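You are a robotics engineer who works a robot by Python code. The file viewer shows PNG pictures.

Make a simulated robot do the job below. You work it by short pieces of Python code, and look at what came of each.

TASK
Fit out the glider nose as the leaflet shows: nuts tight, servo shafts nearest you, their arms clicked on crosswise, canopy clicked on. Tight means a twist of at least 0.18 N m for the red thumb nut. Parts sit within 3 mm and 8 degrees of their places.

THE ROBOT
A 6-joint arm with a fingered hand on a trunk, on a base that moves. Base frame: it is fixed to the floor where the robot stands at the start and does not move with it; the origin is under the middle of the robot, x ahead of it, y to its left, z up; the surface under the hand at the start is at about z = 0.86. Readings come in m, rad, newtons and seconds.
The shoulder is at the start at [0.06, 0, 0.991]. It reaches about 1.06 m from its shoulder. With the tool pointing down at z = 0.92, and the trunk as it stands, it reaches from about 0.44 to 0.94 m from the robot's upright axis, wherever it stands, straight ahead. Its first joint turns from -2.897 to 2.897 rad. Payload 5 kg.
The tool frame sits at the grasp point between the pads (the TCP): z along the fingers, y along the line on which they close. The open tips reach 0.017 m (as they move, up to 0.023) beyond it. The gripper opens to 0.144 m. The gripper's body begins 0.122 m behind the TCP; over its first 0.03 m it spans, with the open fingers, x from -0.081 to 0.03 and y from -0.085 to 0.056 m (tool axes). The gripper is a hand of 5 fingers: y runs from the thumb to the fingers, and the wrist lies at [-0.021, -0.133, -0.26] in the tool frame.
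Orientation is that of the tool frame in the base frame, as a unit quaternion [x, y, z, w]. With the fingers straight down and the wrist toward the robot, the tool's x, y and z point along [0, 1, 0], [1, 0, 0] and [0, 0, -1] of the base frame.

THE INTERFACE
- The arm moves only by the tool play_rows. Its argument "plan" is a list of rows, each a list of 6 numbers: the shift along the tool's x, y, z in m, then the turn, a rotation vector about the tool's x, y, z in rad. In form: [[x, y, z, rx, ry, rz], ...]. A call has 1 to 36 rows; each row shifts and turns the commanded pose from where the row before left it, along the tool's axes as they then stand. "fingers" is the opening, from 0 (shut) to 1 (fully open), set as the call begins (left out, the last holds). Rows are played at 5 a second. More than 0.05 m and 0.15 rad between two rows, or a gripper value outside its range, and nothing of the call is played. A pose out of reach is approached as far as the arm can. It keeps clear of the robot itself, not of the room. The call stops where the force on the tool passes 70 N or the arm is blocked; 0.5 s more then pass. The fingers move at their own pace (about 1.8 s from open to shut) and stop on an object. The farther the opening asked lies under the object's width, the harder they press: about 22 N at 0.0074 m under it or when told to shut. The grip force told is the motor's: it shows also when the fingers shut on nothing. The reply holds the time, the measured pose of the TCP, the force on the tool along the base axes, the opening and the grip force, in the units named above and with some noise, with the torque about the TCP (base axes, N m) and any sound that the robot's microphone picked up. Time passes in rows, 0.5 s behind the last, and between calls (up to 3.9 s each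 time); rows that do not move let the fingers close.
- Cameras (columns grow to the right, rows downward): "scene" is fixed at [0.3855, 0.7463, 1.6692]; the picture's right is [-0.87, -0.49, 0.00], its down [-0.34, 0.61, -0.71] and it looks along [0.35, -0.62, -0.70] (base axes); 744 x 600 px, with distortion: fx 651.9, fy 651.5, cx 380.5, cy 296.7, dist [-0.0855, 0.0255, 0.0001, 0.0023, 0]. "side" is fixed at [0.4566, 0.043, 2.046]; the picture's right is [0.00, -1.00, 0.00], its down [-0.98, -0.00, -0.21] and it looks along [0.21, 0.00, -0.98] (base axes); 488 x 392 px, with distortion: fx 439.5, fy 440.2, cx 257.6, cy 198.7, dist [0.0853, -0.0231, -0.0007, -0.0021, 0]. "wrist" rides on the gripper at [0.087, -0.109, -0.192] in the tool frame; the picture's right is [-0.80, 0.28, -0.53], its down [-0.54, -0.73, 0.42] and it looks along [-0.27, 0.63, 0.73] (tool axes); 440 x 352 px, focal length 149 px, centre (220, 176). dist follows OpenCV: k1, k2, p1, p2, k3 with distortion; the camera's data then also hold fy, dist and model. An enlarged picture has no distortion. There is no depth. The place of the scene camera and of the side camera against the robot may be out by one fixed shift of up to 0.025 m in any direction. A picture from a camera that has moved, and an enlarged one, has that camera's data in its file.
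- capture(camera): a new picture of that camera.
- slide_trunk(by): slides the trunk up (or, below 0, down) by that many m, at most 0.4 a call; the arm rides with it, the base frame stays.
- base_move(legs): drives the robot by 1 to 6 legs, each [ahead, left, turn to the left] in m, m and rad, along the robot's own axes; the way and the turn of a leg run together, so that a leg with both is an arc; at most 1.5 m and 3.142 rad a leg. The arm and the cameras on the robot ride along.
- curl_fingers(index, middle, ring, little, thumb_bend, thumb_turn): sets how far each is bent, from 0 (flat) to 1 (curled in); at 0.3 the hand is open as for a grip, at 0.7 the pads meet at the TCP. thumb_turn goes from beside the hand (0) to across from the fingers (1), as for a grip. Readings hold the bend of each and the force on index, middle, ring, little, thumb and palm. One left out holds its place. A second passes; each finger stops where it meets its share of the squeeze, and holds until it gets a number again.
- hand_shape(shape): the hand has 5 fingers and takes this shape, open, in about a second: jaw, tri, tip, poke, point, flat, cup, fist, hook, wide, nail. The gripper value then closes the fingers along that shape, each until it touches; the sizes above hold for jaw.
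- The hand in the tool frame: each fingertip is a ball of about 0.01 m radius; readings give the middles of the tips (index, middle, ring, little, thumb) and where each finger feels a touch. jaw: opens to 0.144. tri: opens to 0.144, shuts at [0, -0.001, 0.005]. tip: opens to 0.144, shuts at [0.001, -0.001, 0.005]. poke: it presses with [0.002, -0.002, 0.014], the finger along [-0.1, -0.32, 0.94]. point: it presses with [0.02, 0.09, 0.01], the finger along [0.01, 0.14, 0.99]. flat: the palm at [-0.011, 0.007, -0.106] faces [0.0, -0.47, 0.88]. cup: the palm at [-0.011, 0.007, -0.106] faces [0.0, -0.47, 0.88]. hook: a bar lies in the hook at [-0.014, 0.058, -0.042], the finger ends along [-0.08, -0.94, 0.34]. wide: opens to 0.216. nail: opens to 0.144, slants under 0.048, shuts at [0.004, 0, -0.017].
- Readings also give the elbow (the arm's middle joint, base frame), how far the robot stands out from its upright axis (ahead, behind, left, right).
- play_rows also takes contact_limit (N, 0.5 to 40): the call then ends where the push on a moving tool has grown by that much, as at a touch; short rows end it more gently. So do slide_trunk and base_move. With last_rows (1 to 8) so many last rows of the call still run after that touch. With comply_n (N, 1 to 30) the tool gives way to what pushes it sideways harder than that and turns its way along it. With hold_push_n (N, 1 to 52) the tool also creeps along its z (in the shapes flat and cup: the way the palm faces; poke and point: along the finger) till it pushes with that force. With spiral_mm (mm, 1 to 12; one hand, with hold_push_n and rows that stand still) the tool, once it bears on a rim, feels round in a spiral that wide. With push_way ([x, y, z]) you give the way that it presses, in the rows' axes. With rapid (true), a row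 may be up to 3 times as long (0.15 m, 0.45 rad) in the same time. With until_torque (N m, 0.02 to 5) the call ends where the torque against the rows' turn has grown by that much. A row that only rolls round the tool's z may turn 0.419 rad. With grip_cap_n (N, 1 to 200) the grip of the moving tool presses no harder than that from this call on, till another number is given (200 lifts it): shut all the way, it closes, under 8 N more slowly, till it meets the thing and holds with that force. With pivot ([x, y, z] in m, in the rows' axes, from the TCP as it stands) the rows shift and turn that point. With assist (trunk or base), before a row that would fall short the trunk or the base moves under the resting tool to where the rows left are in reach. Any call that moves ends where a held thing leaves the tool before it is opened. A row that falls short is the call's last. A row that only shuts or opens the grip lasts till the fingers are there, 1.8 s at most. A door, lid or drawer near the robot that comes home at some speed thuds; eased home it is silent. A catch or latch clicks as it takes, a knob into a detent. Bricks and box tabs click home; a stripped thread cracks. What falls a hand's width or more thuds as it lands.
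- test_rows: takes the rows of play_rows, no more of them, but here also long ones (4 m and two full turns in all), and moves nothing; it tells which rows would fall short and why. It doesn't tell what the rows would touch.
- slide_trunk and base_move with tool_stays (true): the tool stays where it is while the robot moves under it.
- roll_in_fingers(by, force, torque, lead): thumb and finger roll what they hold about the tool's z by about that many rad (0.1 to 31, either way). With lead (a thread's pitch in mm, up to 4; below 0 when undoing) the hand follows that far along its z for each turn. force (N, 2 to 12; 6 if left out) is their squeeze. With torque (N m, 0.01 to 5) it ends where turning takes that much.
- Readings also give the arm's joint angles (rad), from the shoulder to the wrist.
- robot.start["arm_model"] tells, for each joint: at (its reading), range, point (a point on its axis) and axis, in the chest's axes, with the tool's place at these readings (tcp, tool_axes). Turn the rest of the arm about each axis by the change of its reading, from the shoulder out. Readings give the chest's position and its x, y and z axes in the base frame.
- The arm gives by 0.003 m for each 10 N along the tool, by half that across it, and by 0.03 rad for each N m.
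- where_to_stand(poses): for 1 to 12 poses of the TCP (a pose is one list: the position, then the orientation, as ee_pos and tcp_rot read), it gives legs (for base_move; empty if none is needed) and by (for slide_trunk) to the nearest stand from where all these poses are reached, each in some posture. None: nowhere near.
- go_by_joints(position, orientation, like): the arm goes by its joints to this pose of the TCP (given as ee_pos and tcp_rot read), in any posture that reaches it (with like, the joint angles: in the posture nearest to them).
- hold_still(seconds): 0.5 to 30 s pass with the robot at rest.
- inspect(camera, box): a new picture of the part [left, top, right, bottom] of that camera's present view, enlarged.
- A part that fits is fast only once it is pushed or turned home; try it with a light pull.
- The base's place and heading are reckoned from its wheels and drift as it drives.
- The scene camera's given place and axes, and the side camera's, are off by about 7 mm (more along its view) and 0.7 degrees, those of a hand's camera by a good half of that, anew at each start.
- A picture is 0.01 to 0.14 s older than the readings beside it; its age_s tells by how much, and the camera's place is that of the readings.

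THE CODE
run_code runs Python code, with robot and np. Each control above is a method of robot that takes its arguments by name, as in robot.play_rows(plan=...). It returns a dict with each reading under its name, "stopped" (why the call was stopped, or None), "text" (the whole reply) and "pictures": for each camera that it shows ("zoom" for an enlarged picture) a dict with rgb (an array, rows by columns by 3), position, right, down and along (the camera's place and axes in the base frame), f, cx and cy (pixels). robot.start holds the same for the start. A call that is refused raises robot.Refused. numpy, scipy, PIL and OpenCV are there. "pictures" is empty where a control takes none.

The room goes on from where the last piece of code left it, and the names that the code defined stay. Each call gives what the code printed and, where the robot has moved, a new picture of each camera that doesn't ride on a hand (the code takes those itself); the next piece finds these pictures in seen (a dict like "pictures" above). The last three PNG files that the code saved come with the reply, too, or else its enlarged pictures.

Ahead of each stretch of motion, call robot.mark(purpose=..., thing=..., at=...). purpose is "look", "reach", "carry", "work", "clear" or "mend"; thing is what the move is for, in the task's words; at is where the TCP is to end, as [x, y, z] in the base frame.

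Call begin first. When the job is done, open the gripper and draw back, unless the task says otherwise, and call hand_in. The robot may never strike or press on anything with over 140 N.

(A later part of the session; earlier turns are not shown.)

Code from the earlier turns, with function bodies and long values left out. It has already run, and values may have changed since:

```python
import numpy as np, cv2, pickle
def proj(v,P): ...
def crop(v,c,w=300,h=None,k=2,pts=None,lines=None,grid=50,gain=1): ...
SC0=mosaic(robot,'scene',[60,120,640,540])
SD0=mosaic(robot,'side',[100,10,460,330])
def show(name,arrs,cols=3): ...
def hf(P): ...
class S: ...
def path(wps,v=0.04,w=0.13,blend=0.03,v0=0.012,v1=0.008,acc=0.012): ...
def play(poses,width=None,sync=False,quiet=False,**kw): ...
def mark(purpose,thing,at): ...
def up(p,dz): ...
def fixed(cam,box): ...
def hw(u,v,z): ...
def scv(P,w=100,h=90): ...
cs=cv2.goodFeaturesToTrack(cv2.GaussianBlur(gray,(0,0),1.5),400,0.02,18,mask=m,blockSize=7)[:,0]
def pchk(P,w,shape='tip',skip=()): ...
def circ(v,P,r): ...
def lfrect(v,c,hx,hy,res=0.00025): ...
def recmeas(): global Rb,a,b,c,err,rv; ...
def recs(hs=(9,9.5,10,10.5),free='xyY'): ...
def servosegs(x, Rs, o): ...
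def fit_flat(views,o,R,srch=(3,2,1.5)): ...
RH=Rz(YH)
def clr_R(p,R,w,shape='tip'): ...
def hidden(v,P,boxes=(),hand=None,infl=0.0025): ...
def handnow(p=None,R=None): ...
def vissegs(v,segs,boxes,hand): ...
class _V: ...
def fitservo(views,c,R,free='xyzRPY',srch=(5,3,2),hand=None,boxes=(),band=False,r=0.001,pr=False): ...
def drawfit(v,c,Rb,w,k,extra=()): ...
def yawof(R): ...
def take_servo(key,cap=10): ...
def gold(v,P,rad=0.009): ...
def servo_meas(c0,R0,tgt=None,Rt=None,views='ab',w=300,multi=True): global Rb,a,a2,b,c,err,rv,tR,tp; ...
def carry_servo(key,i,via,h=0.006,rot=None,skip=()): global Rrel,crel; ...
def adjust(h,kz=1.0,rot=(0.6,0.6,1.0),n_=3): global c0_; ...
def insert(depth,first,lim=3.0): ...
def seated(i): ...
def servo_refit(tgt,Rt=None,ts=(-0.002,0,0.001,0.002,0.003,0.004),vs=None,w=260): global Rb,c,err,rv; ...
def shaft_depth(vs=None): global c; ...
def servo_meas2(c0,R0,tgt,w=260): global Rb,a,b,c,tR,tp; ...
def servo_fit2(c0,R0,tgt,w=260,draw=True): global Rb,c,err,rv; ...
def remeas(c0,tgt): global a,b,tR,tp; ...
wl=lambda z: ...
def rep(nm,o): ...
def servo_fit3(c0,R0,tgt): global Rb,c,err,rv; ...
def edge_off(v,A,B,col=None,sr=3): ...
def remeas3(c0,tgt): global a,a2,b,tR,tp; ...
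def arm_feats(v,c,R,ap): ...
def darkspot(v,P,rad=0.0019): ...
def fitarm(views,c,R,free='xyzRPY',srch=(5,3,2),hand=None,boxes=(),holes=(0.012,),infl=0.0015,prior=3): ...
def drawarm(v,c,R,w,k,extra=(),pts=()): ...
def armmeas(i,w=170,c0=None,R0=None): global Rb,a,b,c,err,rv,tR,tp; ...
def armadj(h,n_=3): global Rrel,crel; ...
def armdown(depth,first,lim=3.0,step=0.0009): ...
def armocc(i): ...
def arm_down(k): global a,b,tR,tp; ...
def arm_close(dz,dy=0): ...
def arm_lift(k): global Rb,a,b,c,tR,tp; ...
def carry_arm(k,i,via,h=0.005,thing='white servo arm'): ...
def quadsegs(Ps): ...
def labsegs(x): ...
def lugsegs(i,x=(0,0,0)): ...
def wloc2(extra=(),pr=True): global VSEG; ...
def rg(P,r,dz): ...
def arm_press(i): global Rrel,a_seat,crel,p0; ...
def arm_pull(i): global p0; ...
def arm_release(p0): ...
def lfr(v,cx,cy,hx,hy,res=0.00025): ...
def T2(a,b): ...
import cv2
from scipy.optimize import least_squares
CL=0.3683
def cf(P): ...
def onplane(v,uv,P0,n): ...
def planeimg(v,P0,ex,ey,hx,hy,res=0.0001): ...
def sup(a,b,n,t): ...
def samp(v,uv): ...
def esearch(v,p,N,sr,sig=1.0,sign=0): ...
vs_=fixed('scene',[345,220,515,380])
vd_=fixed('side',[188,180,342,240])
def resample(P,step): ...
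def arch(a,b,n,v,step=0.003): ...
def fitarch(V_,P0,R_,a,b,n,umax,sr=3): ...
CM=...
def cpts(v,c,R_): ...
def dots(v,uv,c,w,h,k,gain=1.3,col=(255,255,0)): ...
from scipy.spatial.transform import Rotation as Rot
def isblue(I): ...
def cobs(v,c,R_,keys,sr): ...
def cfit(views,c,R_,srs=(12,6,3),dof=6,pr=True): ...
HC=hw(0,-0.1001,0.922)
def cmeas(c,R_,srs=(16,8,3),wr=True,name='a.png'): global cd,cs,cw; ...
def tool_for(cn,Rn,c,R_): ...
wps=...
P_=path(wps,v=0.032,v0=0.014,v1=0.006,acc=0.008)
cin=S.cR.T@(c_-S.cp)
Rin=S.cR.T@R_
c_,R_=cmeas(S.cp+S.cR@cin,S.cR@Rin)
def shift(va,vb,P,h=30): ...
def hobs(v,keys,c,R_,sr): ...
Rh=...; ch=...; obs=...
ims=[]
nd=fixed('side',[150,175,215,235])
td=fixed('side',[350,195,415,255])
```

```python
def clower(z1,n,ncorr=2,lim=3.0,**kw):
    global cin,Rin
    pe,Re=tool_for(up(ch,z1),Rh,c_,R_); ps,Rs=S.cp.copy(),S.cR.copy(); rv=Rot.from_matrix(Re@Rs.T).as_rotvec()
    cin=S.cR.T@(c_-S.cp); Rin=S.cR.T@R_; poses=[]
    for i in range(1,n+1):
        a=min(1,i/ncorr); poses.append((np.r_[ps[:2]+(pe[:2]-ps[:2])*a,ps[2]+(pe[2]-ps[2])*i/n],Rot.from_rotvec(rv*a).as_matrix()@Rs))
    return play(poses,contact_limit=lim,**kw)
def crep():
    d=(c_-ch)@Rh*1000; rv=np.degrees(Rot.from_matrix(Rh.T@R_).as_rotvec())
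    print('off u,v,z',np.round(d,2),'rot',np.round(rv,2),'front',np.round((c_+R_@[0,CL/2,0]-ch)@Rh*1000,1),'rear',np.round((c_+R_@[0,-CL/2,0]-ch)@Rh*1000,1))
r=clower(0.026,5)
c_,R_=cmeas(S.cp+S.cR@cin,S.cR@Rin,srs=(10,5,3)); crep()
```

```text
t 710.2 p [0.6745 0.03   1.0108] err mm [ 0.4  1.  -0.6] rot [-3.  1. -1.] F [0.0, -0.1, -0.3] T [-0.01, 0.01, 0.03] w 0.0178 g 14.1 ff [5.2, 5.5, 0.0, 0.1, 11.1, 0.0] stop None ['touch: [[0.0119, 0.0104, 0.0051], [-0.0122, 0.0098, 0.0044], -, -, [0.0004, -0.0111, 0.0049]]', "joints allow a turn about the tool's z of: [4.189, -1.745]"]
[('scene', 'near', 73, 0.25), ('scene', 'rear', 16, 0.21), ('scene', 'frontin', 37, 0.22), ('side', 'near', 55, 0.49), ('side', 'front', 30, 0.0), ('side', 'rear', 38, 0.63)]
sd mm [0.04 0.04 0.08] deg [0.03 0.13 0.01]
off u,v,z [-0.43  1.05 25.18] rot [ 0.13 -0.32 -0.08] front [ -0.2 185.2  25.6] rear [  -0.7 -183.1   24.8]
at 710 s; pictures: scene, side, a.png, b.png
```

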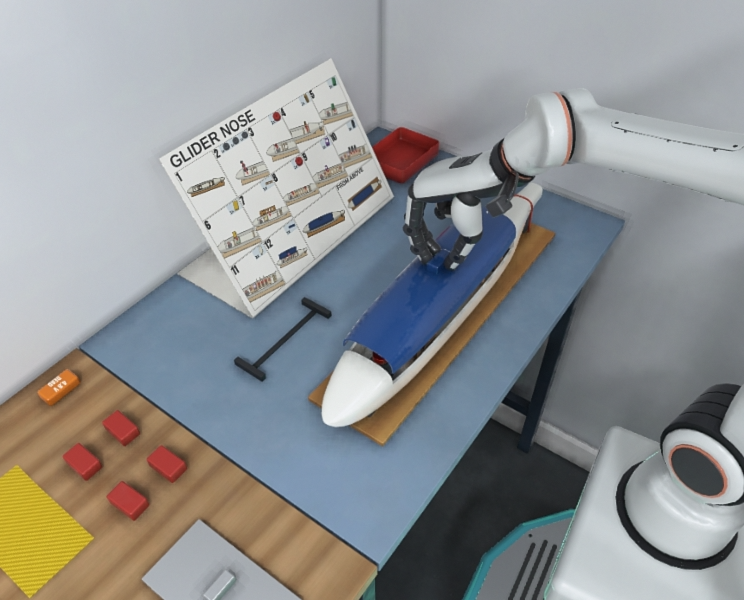

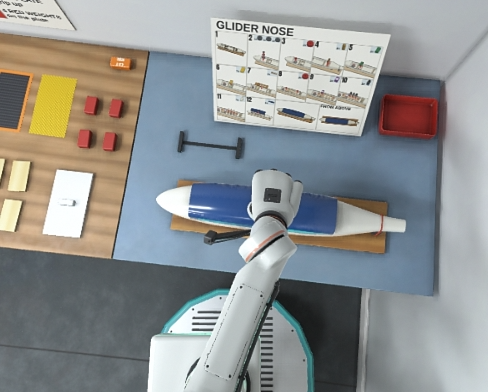

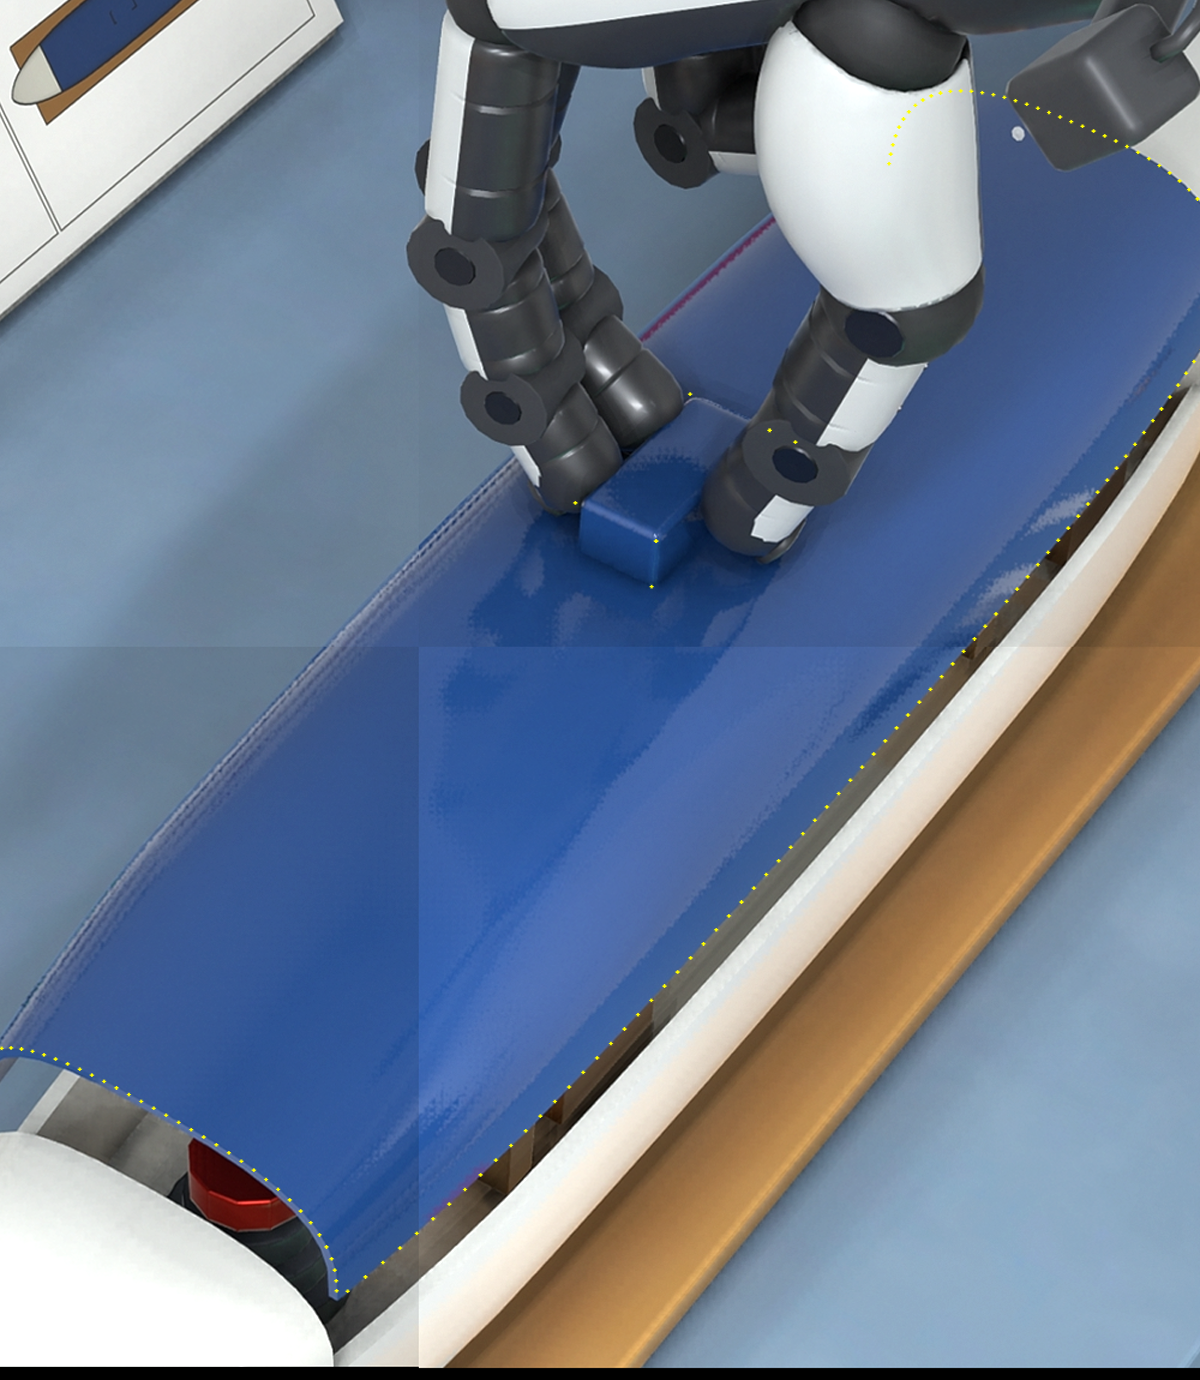

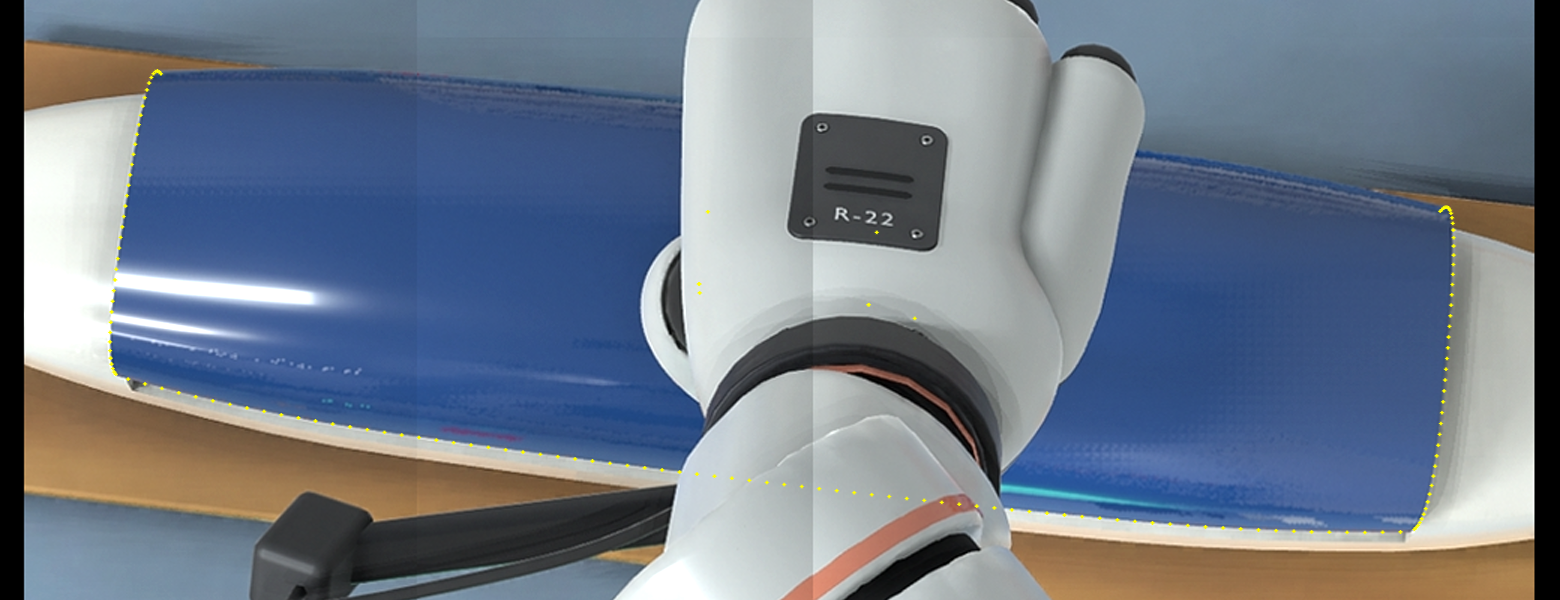

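```python
c_m=c_.copy(); c_=c_-0.0002*Rh[:,1]
R_=Rot.from_rotvec(Rot.from_matrix(R_@Rh.T).as_rotvec()*0.6).as_matrix()@Rh
r=clower(0.019,3,ncorr=1)
c_,R_=cmeas(S.cp+S.cR@cin,S.cR@Rin,srs=(10,5,3)); crep()
```

```text
t 711.2 p [0.6757 0.0267 1.0051] err mm [ 1.  -1.5 -0.2] rot [-2. -2. -2.] F [0.2, 0.4, -1.2] T [-0.01, -0.02, 0.0] w 0.0178 g 14.3 ff [5.5, 5.3, 0.0, 0.1, 11.0, 0.1] stop None ['touch: [[0.0121, 0.0101, 0.0052], [-0.0116, 0.0102, 0.0048], -, -, [-0.0004, -0.0104, 0.0043]]', "joints allow a turn about the tool's z of: [4.014, -1.745]"]
[('scene', 'near', 73, 0.26), ('scene', 'rear', 16, 0.04), ('scene', 'frontin', 37, 0.24), ('side', 'near', 29, 0.5), ('side', 'front', 30, 0.23), ('side', 'rear', 38, 0.52)]
sd mm [0.04 0.05 0.08] deg [0.03 0.13 0.01]
off u,v,z [ 1.24 -0.71 19.79] rot [-0.02 -0.23 -0.63] front [  3.3 183.4  19.7] rear [  -0.8 -184.9   19.8]
at 711 s; pictures: scene, side, a.png, b.png
```

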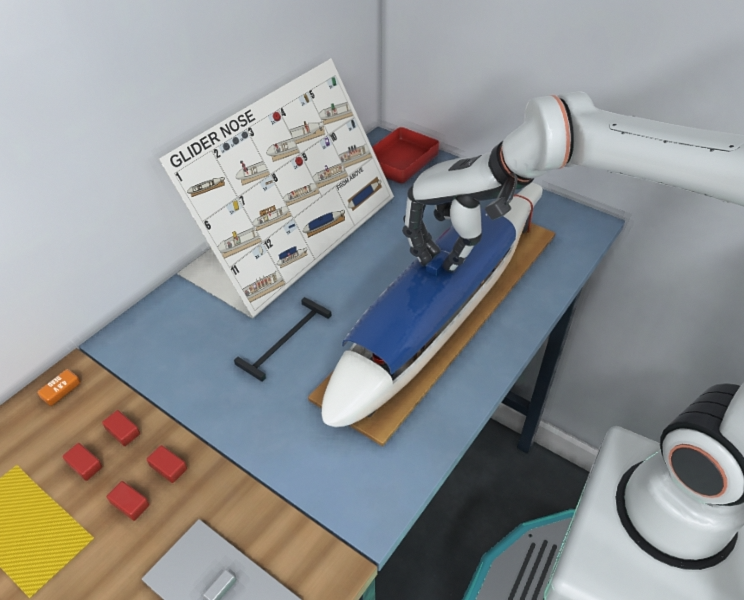

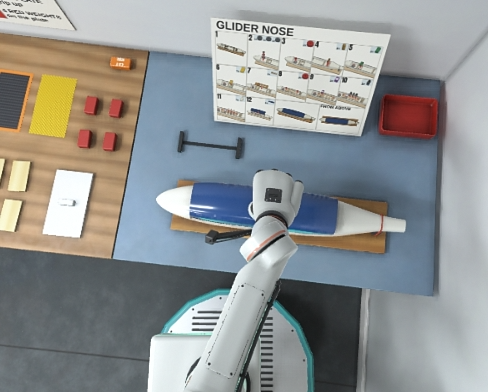

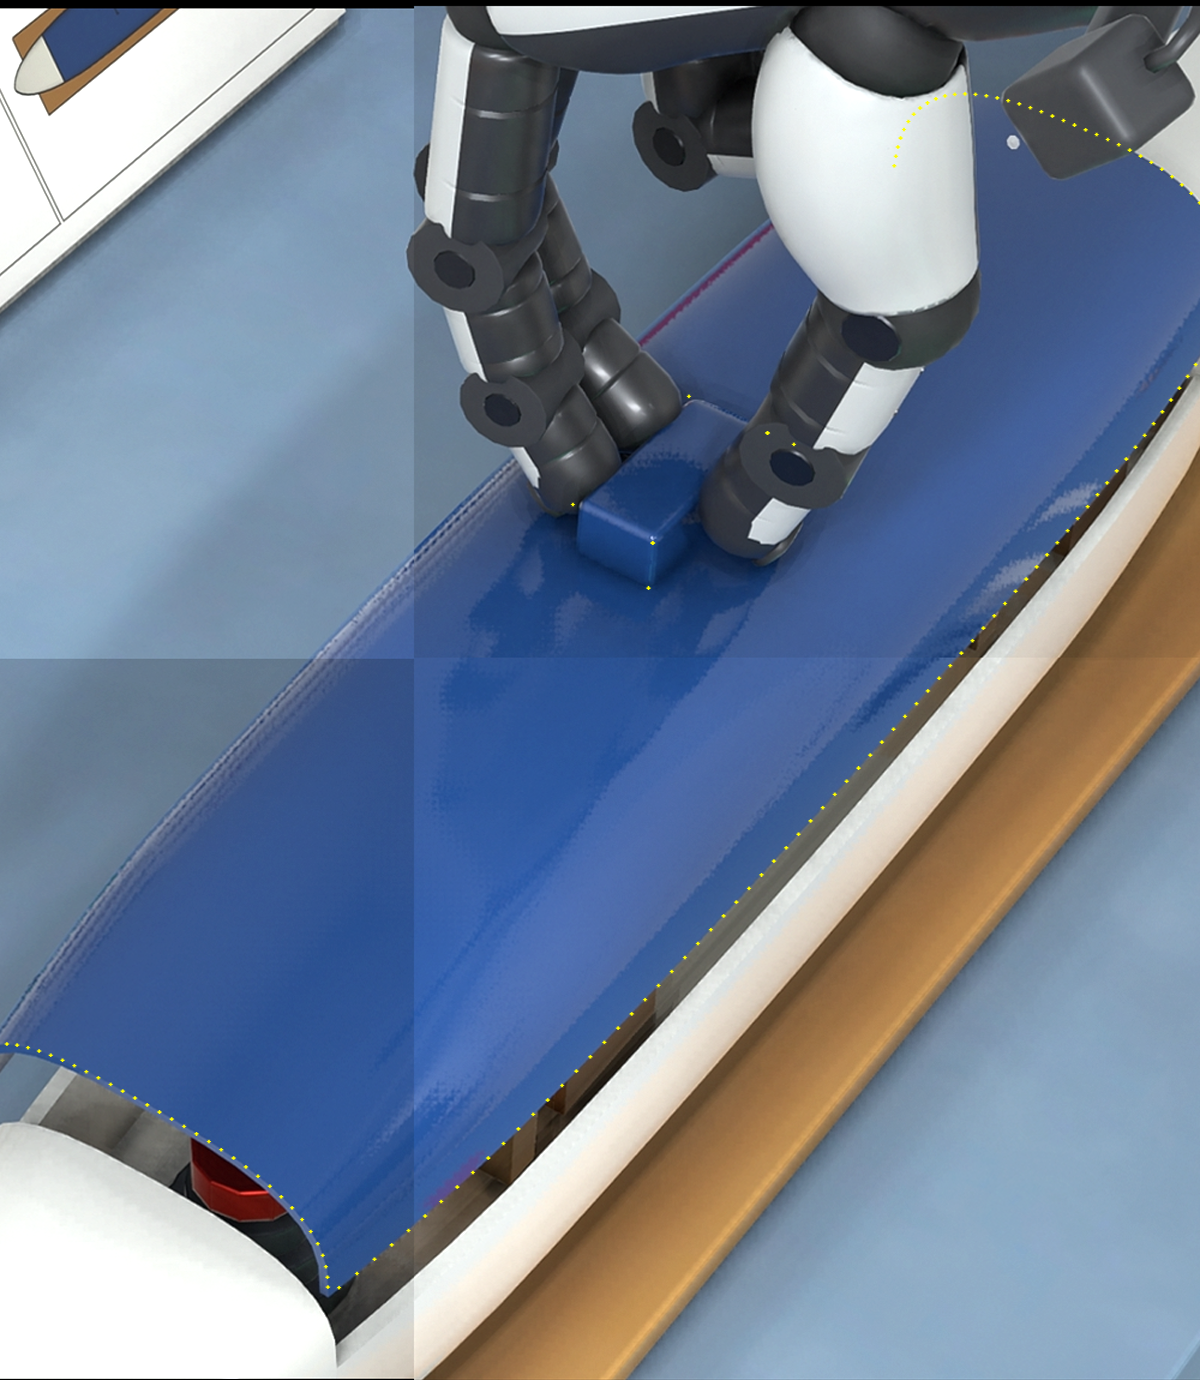

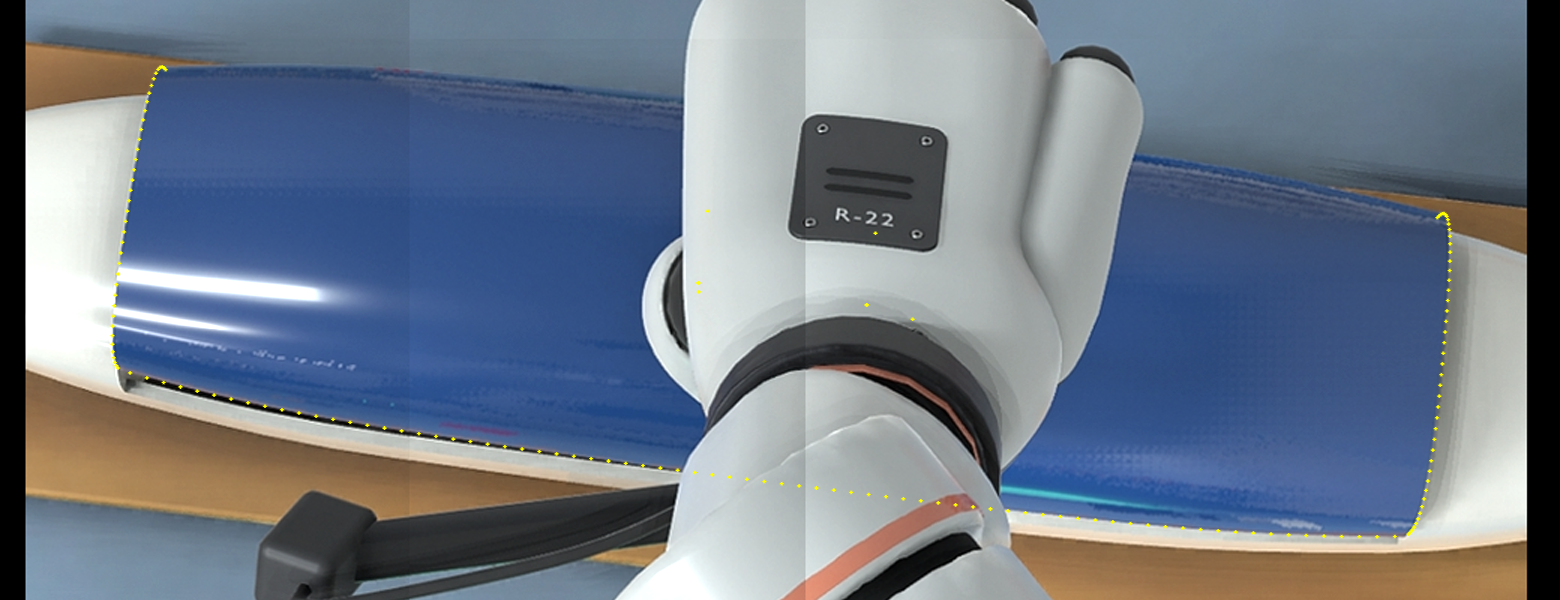

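```python
def cmove(du,dv,dz,dyaw=0,dpitch=0,droll=0,n=3,ncorr=1,lim=3.0,**kw):
    global cin,Rin
    Q=Rot.from_rotvec(Rh@np.radians([dpitch,droll,dyaw])).as_matrix()
    pe,Re=tool_for(c_+Rh@np.array([du,dv,dz])/1000,Q@R_,c_,R_); ps,Rs=S.cp.copy(),S.cR.copy(); rv=Rot.from_matrix(Re@Rs.T).as_rotvec()
    cin=S.cR.T@(c_-S.cp); Rin=S.cR.T@R_; poses=[]
    for i in range(1,n+1):
        a=min(1,i/ncorr); poses.append((np.r_[ps[:2]+(pe[:2]-ps[:2])*a,ps[2]+(pe[2]-ps[2])*i/n],Rot.from_rotvec(rv*a).as_matrix()@Rs))
    return play(poses,contact_limit=lim,**kw)
print([l for l in S.r['text'].split('\n') if 'joint angles' in l])
r=cmove(-0.7,0.75,-8,dyaw=0.35,n=4)
print([l for l in S.r['text'].split('\n') if 'joint angles' in l])
c_,R_=cmeas(S.cp+S.cR@cin,S.cR@Rin,srs=(10,5,3)); crep()
```

```text
['joint angles: [0.386, -0.312, 0.0, 2.161, 0.059, 0.782, -0.625]']
t 712.3 p [0.6736 0.0291 0.9967] err mm [-0.5  0.1 -0.6] rot [-2. -2.  1.] F [0.2, -0.2, 0.0] T [-0.01, 0.01, 0.02] w 0.0178 g 14.1 ff [5.1, 5.5, 0.0, 0.1, 10.9, 0.0] stop None ['touch: [[0.012, 0.0107, 0.0043], [-0.0121, 0.0104, 0.0048], -, -, [-0.0006, -0.0105, 0.0046]]', "joints allow a turn about the tool's z of: [4.014, -1.745]"]
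['joint angles: [0.384, -0.311, 0.0, 2.18, 0.077, 0.761, -0.639]']
[('scene', 'near', 53, 0.79), ('scene', 'rear', 16, 0.29), ('scene', 'frontin', 36, 0.47), ('side', 'near', 55, 1.0), ('side', 'front', 31, 0.23), ('side', 'rear', 38, 0.74)]
sd mm [0.05 0.05 0.09] deg [0.05 0.22 0.02]
off u,v,z [ 0.05  0.92 11.43] rot [-0.1  -1.29 -0.02] front [  0.1 185.1  11.1] rear [   0.  -183.2   11.7]
at 712 s; pictures: scene, side, a.png, b.png
```

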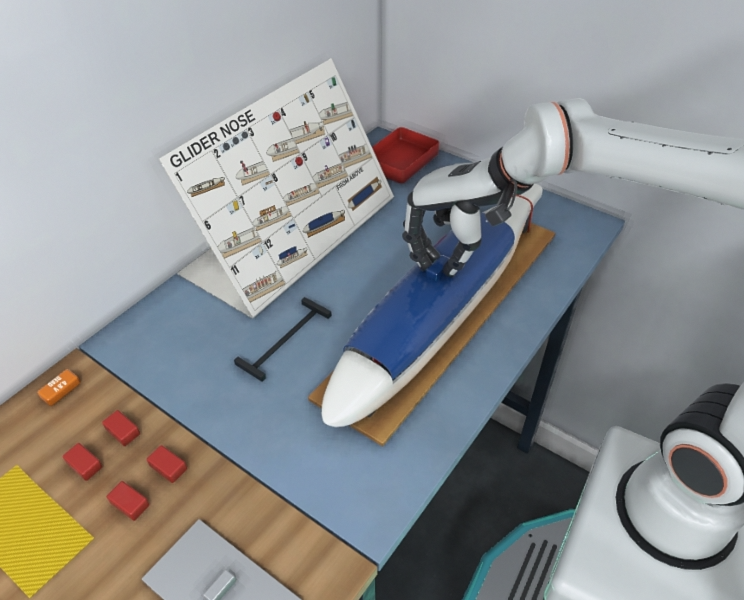

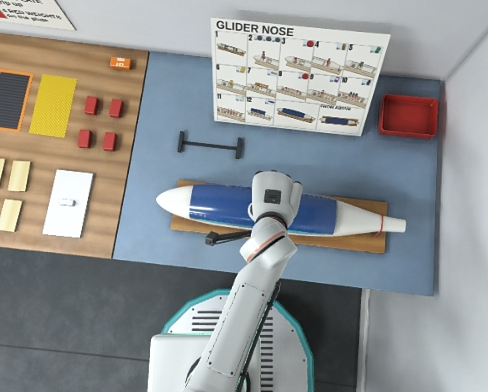

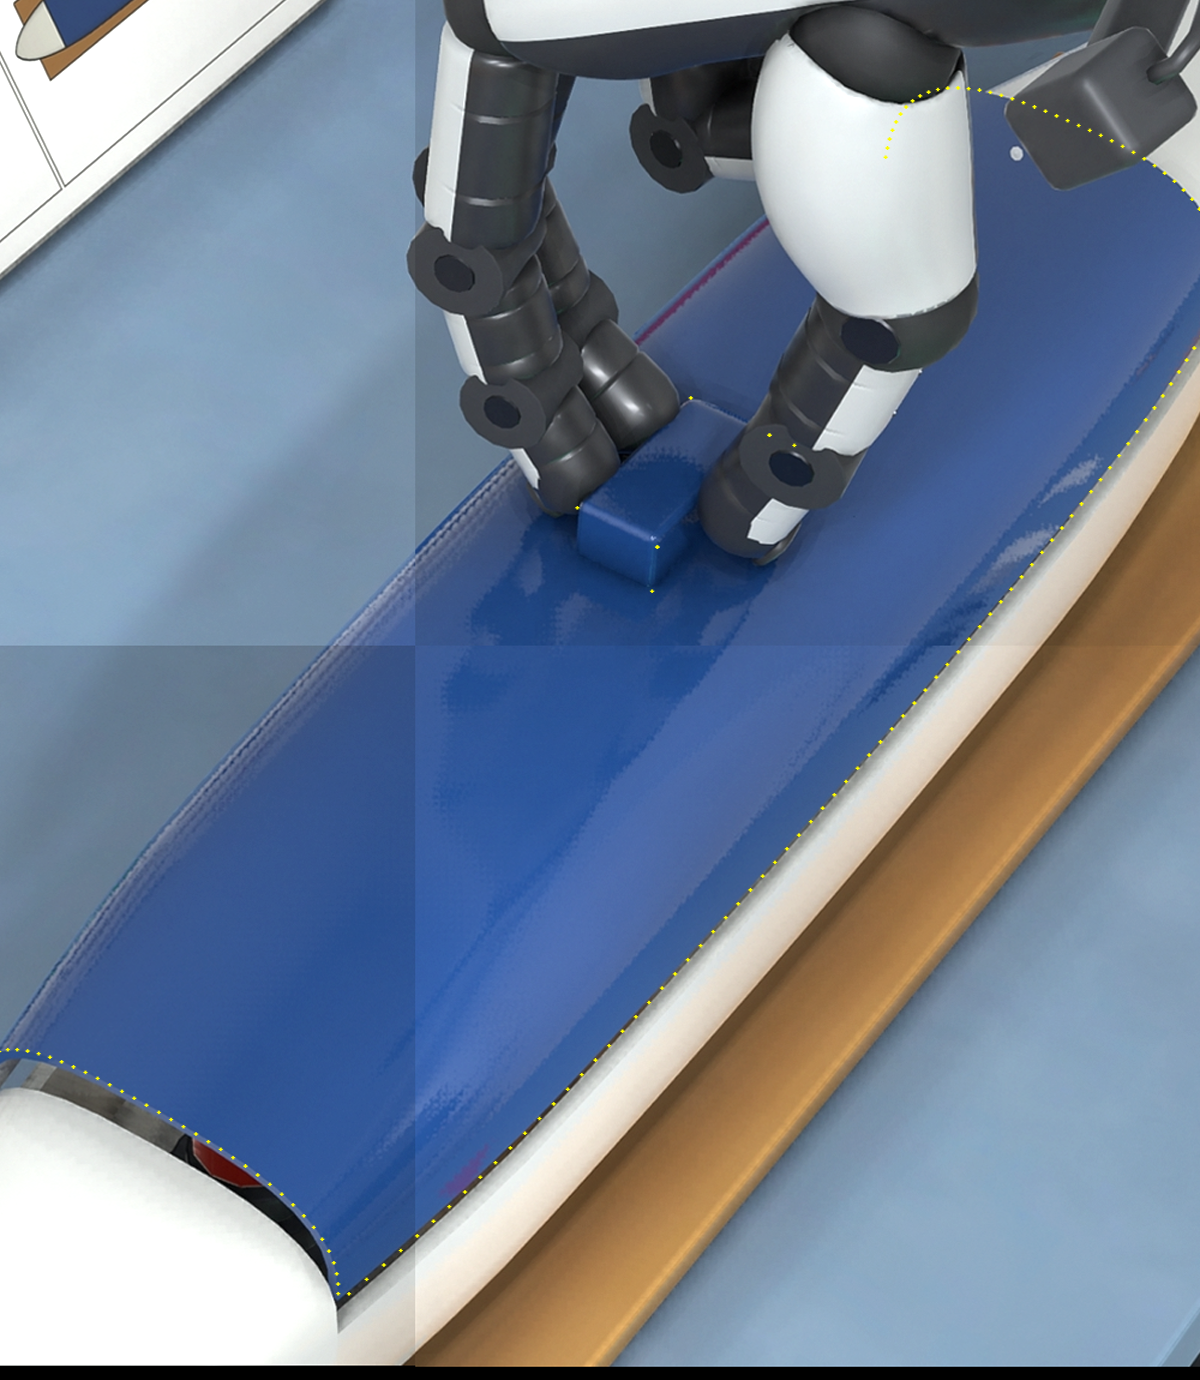

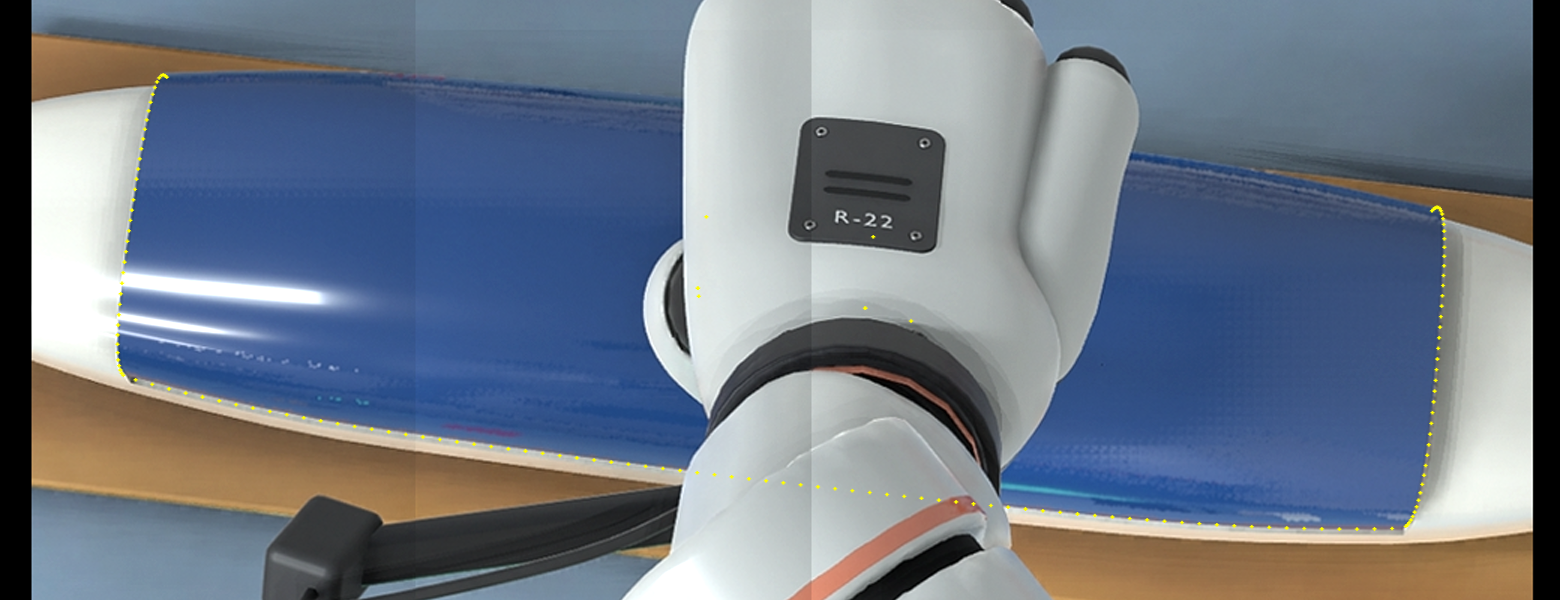

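```python
c2,R2=cfit([(cs,('rear','frontin')),(cd,('near','front','rear'))],c_,Rh,srs=(4,3),dof=3); print((c2-ch)@Rh*1000)
c_=c2; R_=Rh.copy()
r=cmove(0,-0.2,-14,n=7,ncorr=3,lim=3.5); print(r.get('heard'))
cg=c_.copy(); cg[2]=max(ch[2],S.p[2]-(0.9967-c_[2]))
cs=fixed('scene',[335,205,525,395]); cd=fixed('side',[180,175,350,245])
c_,R_=cfit([(cs,('near','rear')),(cd,('near','front','rear'))],cg,Rh,srs=(6,4,3)); crep()
show('a.png',[crop(cs,proj(cs,hw(0,0.085,0.935)),400,k=2,gain=1.1),crop(cs,proj(cs,hw(-0.03,-0.27,0.935)),400,k=2,gain=1.1)],2)
show('b.png',[crop(cd,proj(cd,hw(0,0.085,0.935)),260,k=3,gain=1.0),crop(cd,proj(cd,hw(0,-0.285,0.935)),260,k=3,gain=1.0)],2)
```

```text
[('scene', 'rear', 16, 0.73), ('scene', 'frontin', 36, 0.27), ('side', 'near', 55, 0.46), ('side', 'front', 29, 0.26), ('side', 'rear', 38, 0.49)]
sd mm [0.05 0.05 0.08] deg [0.01 0.   0.01]
[ 0.1342  0.9803 11.3305]
t 714.3 p [0.6758 0.0295 0.9871] err mm [0. 0. 0.] rot [0. 0. 0.] F [-0.1, -1.3, -1.6] T [0.07, 0.01, 0.01] w 0.0178 g 14.1 ff [5.0, 5.2, 0.1, 0.0, 11.5, 0.1] stop stopped in row 7: the force on the tool changed by as much as was asked; the commanded pose now lies on the row's line, as far along as the tool got ['touch: [[0.0125, 0.0098, 0.0045], [-0.0116, 0.0099, 0.0053], -, -, [0.0014, -0.0104, 0.0049]]', "joints allow a turn about the tool's z of: [0.0, -1.745]", 'heard: snap', "stopped in row 7: the force on the tool changed by as much as was asked; the commanded pose now lies on the row's line, as far along as the tool got"]
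snap
[('scene', 'near', 69, 0.25), ('scene', 'rear', 18, 0.25), ('side', 'near', 49, 0.51), ('side', 'front', 31, 0.75), ('side', 'rear', 38, 1.66)]
sd mm [0.1  0.09 0.27] deg [0.09 0.39 0.04]
off u,v,z [-0.4   0.1   2.51] rot [ 0.31 -1.25  0.  ] front [ -0.4 184.2   3.5] rear [  -0.4 -184.     1.5]
at 714 s; pictures: scene, side, a.png, b.png
```

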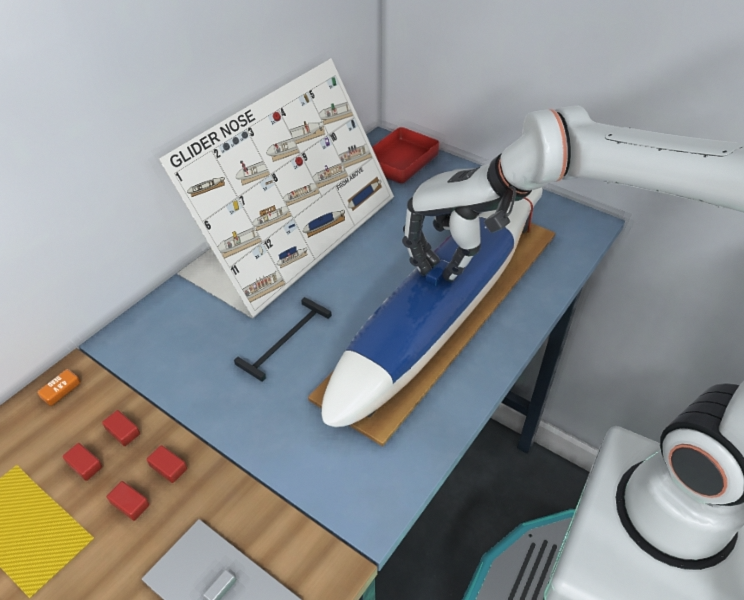

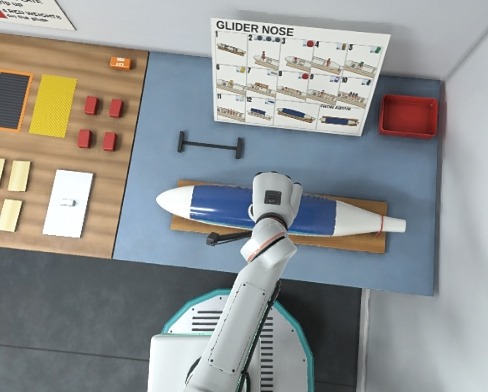

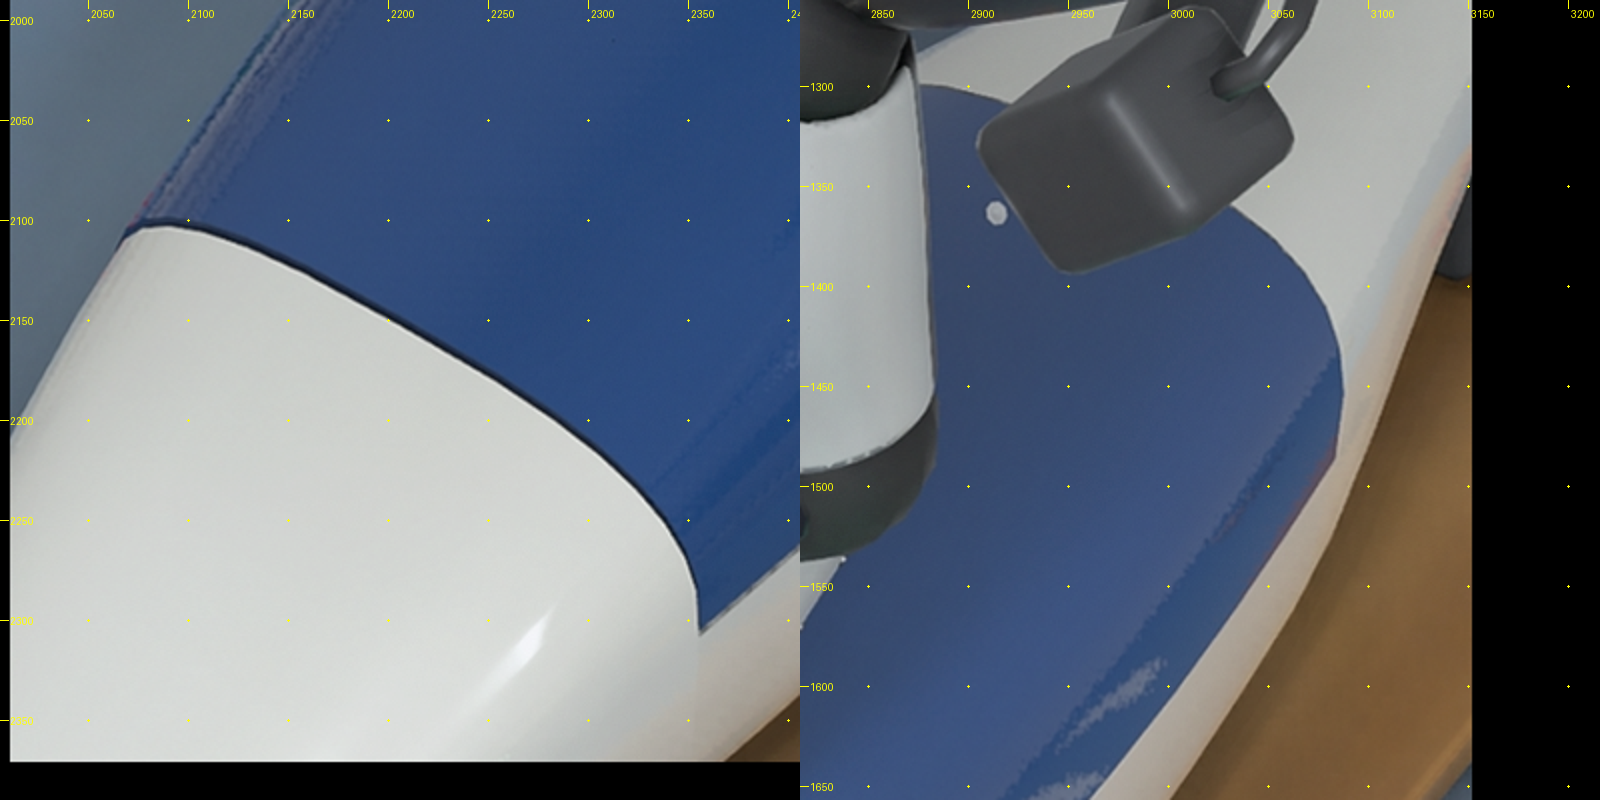

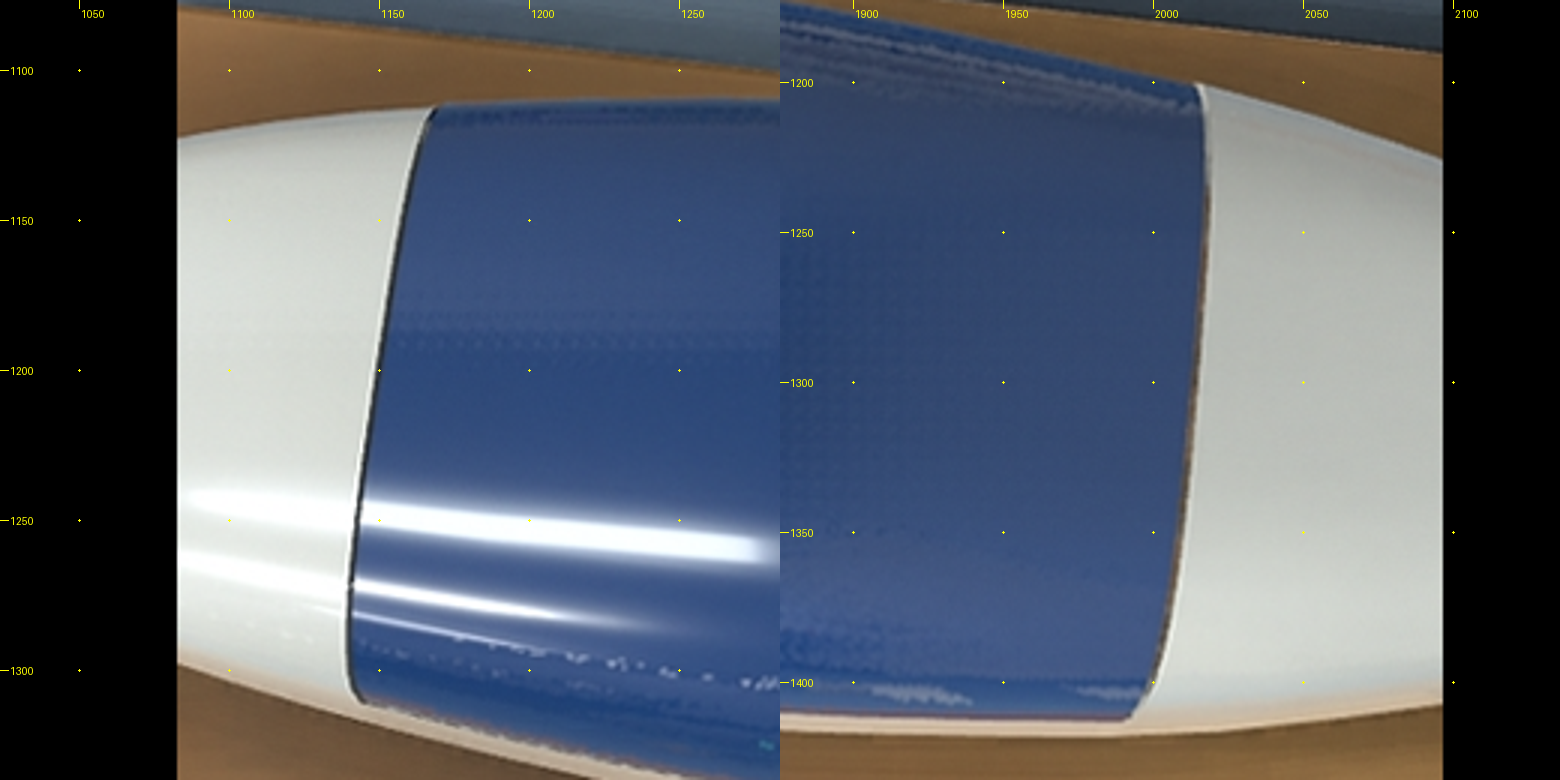

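```python
mark('work','blue canopy',up(S.p,-0.002))
print(S.cp,S.p)
p0=S.cp.copy(); R0_=S.cR.copy()
r=play([(up(p0,-z),R0_) for z in (0.0012,0.0024,0.0034,0.004,0.004,0.004)]); print(r.get('heard'))
def seam():
    a=scv(hw(-0.02,0.085,0.935),60,60); b=scv(hw(-0.04,-0.28,0.935),40,40); return a,b
s0=seam()
Fz=r['ft_force'][2]; print(Fz)
```

```text
[0.6758 0.0295 0.9871] [0.6758 0.0295 0.9871]
t 715.6 p [0.6758 0.0296 0.9869] err mm [0.  0.1 3.8] rot [1. 1. 0.] F [-0.8, -1.9, 4.4] T [0.05, 0.14, -0.02] w 0.0178 g 14.3 ff [5.2, 5.3, 0.0, 0.0, 16.4, 0.1] stop None ['mean force: [-1.55, -0.86, 4.76]', 'touch: [[0.0128, 0.01, 0.0058], [-0.0115, 0.0101, 0.005], -, -, [0.001, -0.0158, 0.0085]]', "joints allow a turn about the tool's z of: [0.0, -1.745]"]
None
4.4
at 716 s; pictures: scene, side, 4674_zoom.png, 4675_zoom.png
```

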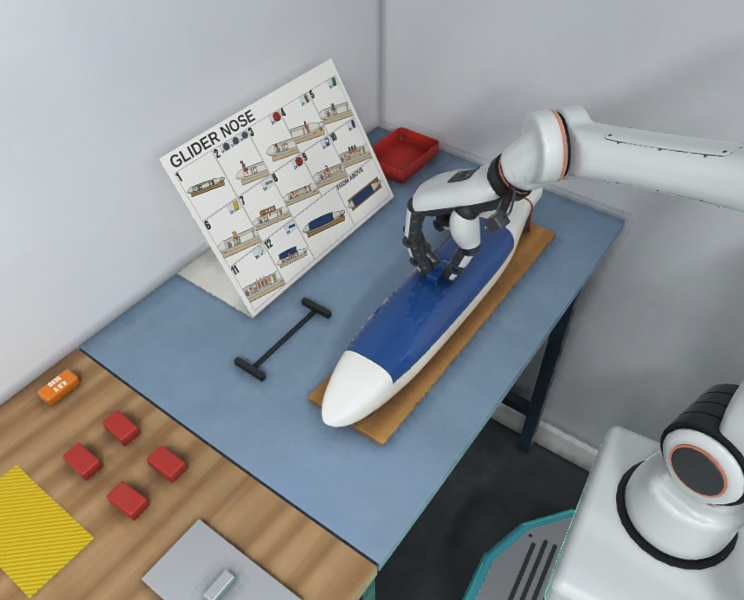

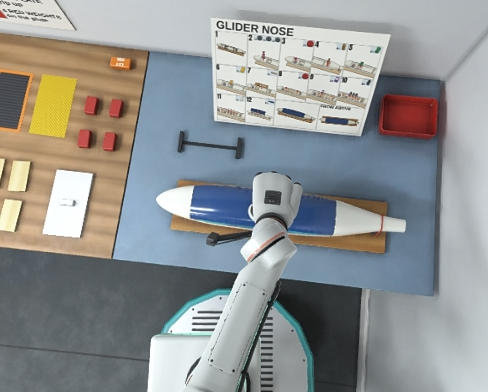

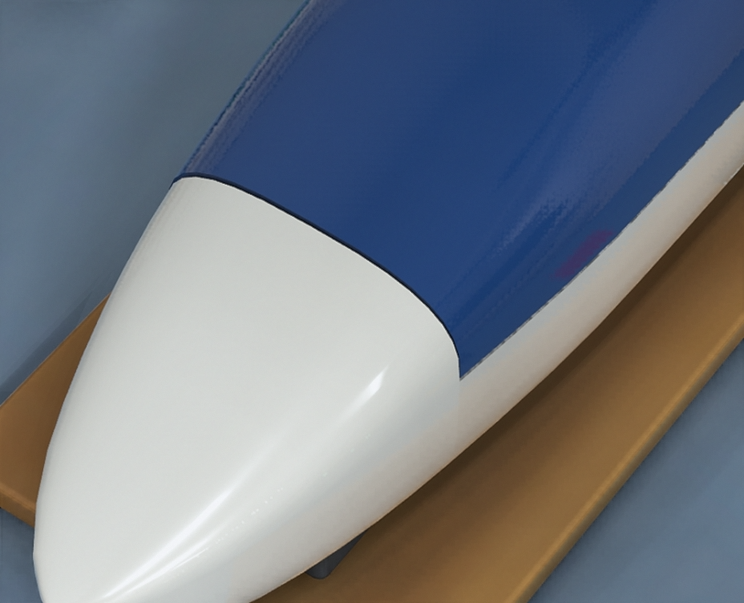

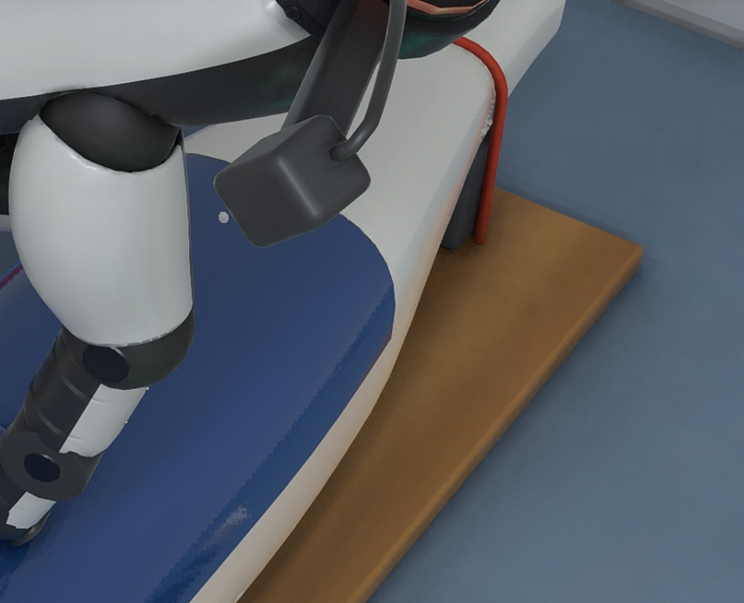

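```python
mark('work','blue canopy',up(p0,0.002))
r=play([(up(p0,z),R0_) for z in (-0.002,0.0,0.001,0.0018,0.0018,0.0018)]); print(r.get('heard'))
s1=seam()
print(shift(s0[0],s1[0],hw(-0.044,0.085,0.922),25),shift(s0[0],s1[0],hw(0.03,0.085,0.945),25),shift(s0[1],s1[1],hw(-0.046,-0.285,0.925),25))
show('a.png',[crop(s[0],proj(s[0],hw(-0.04,0.085,0.93)),160,k=4,gain=1.1) for s in (s0,s1)]+[crop(s[1],proj(s[1],hw(-0.046,-0.28,0.93)),160,k=4,gain=1.1) for s in (s0,s1)],2)
```

```text
t 716.9 p [0.676  0.0295 0.9874] err mm [ 0.2  0.  -1.5] rot [0. 0. 0.] F [-1.6, -1.1, -7.2] T [0.01, -0.03, 0.0] w 0.0173 g 13.9 ff [4.7, 4.5, 0.0, 0.0, 10.3, 0.1] stop None ['mean force: [-0.82, -1.22, -6.55]', 'touch: [[0.0122, 0.0105, 0.0049], [-0.0121, 0.0101, 0.0044], -, -, [0.0005, -0.0101, 0.0034]]', "joints allow a turn about the tool's z of: [0.0, -1.745]"]
None
(-0.01, -0.02, 1.0) (-0.01, 0.0, 1.0) (-0.01, -0.01, 1.0)
at 717 s; pictures: scene, side, a.png
```

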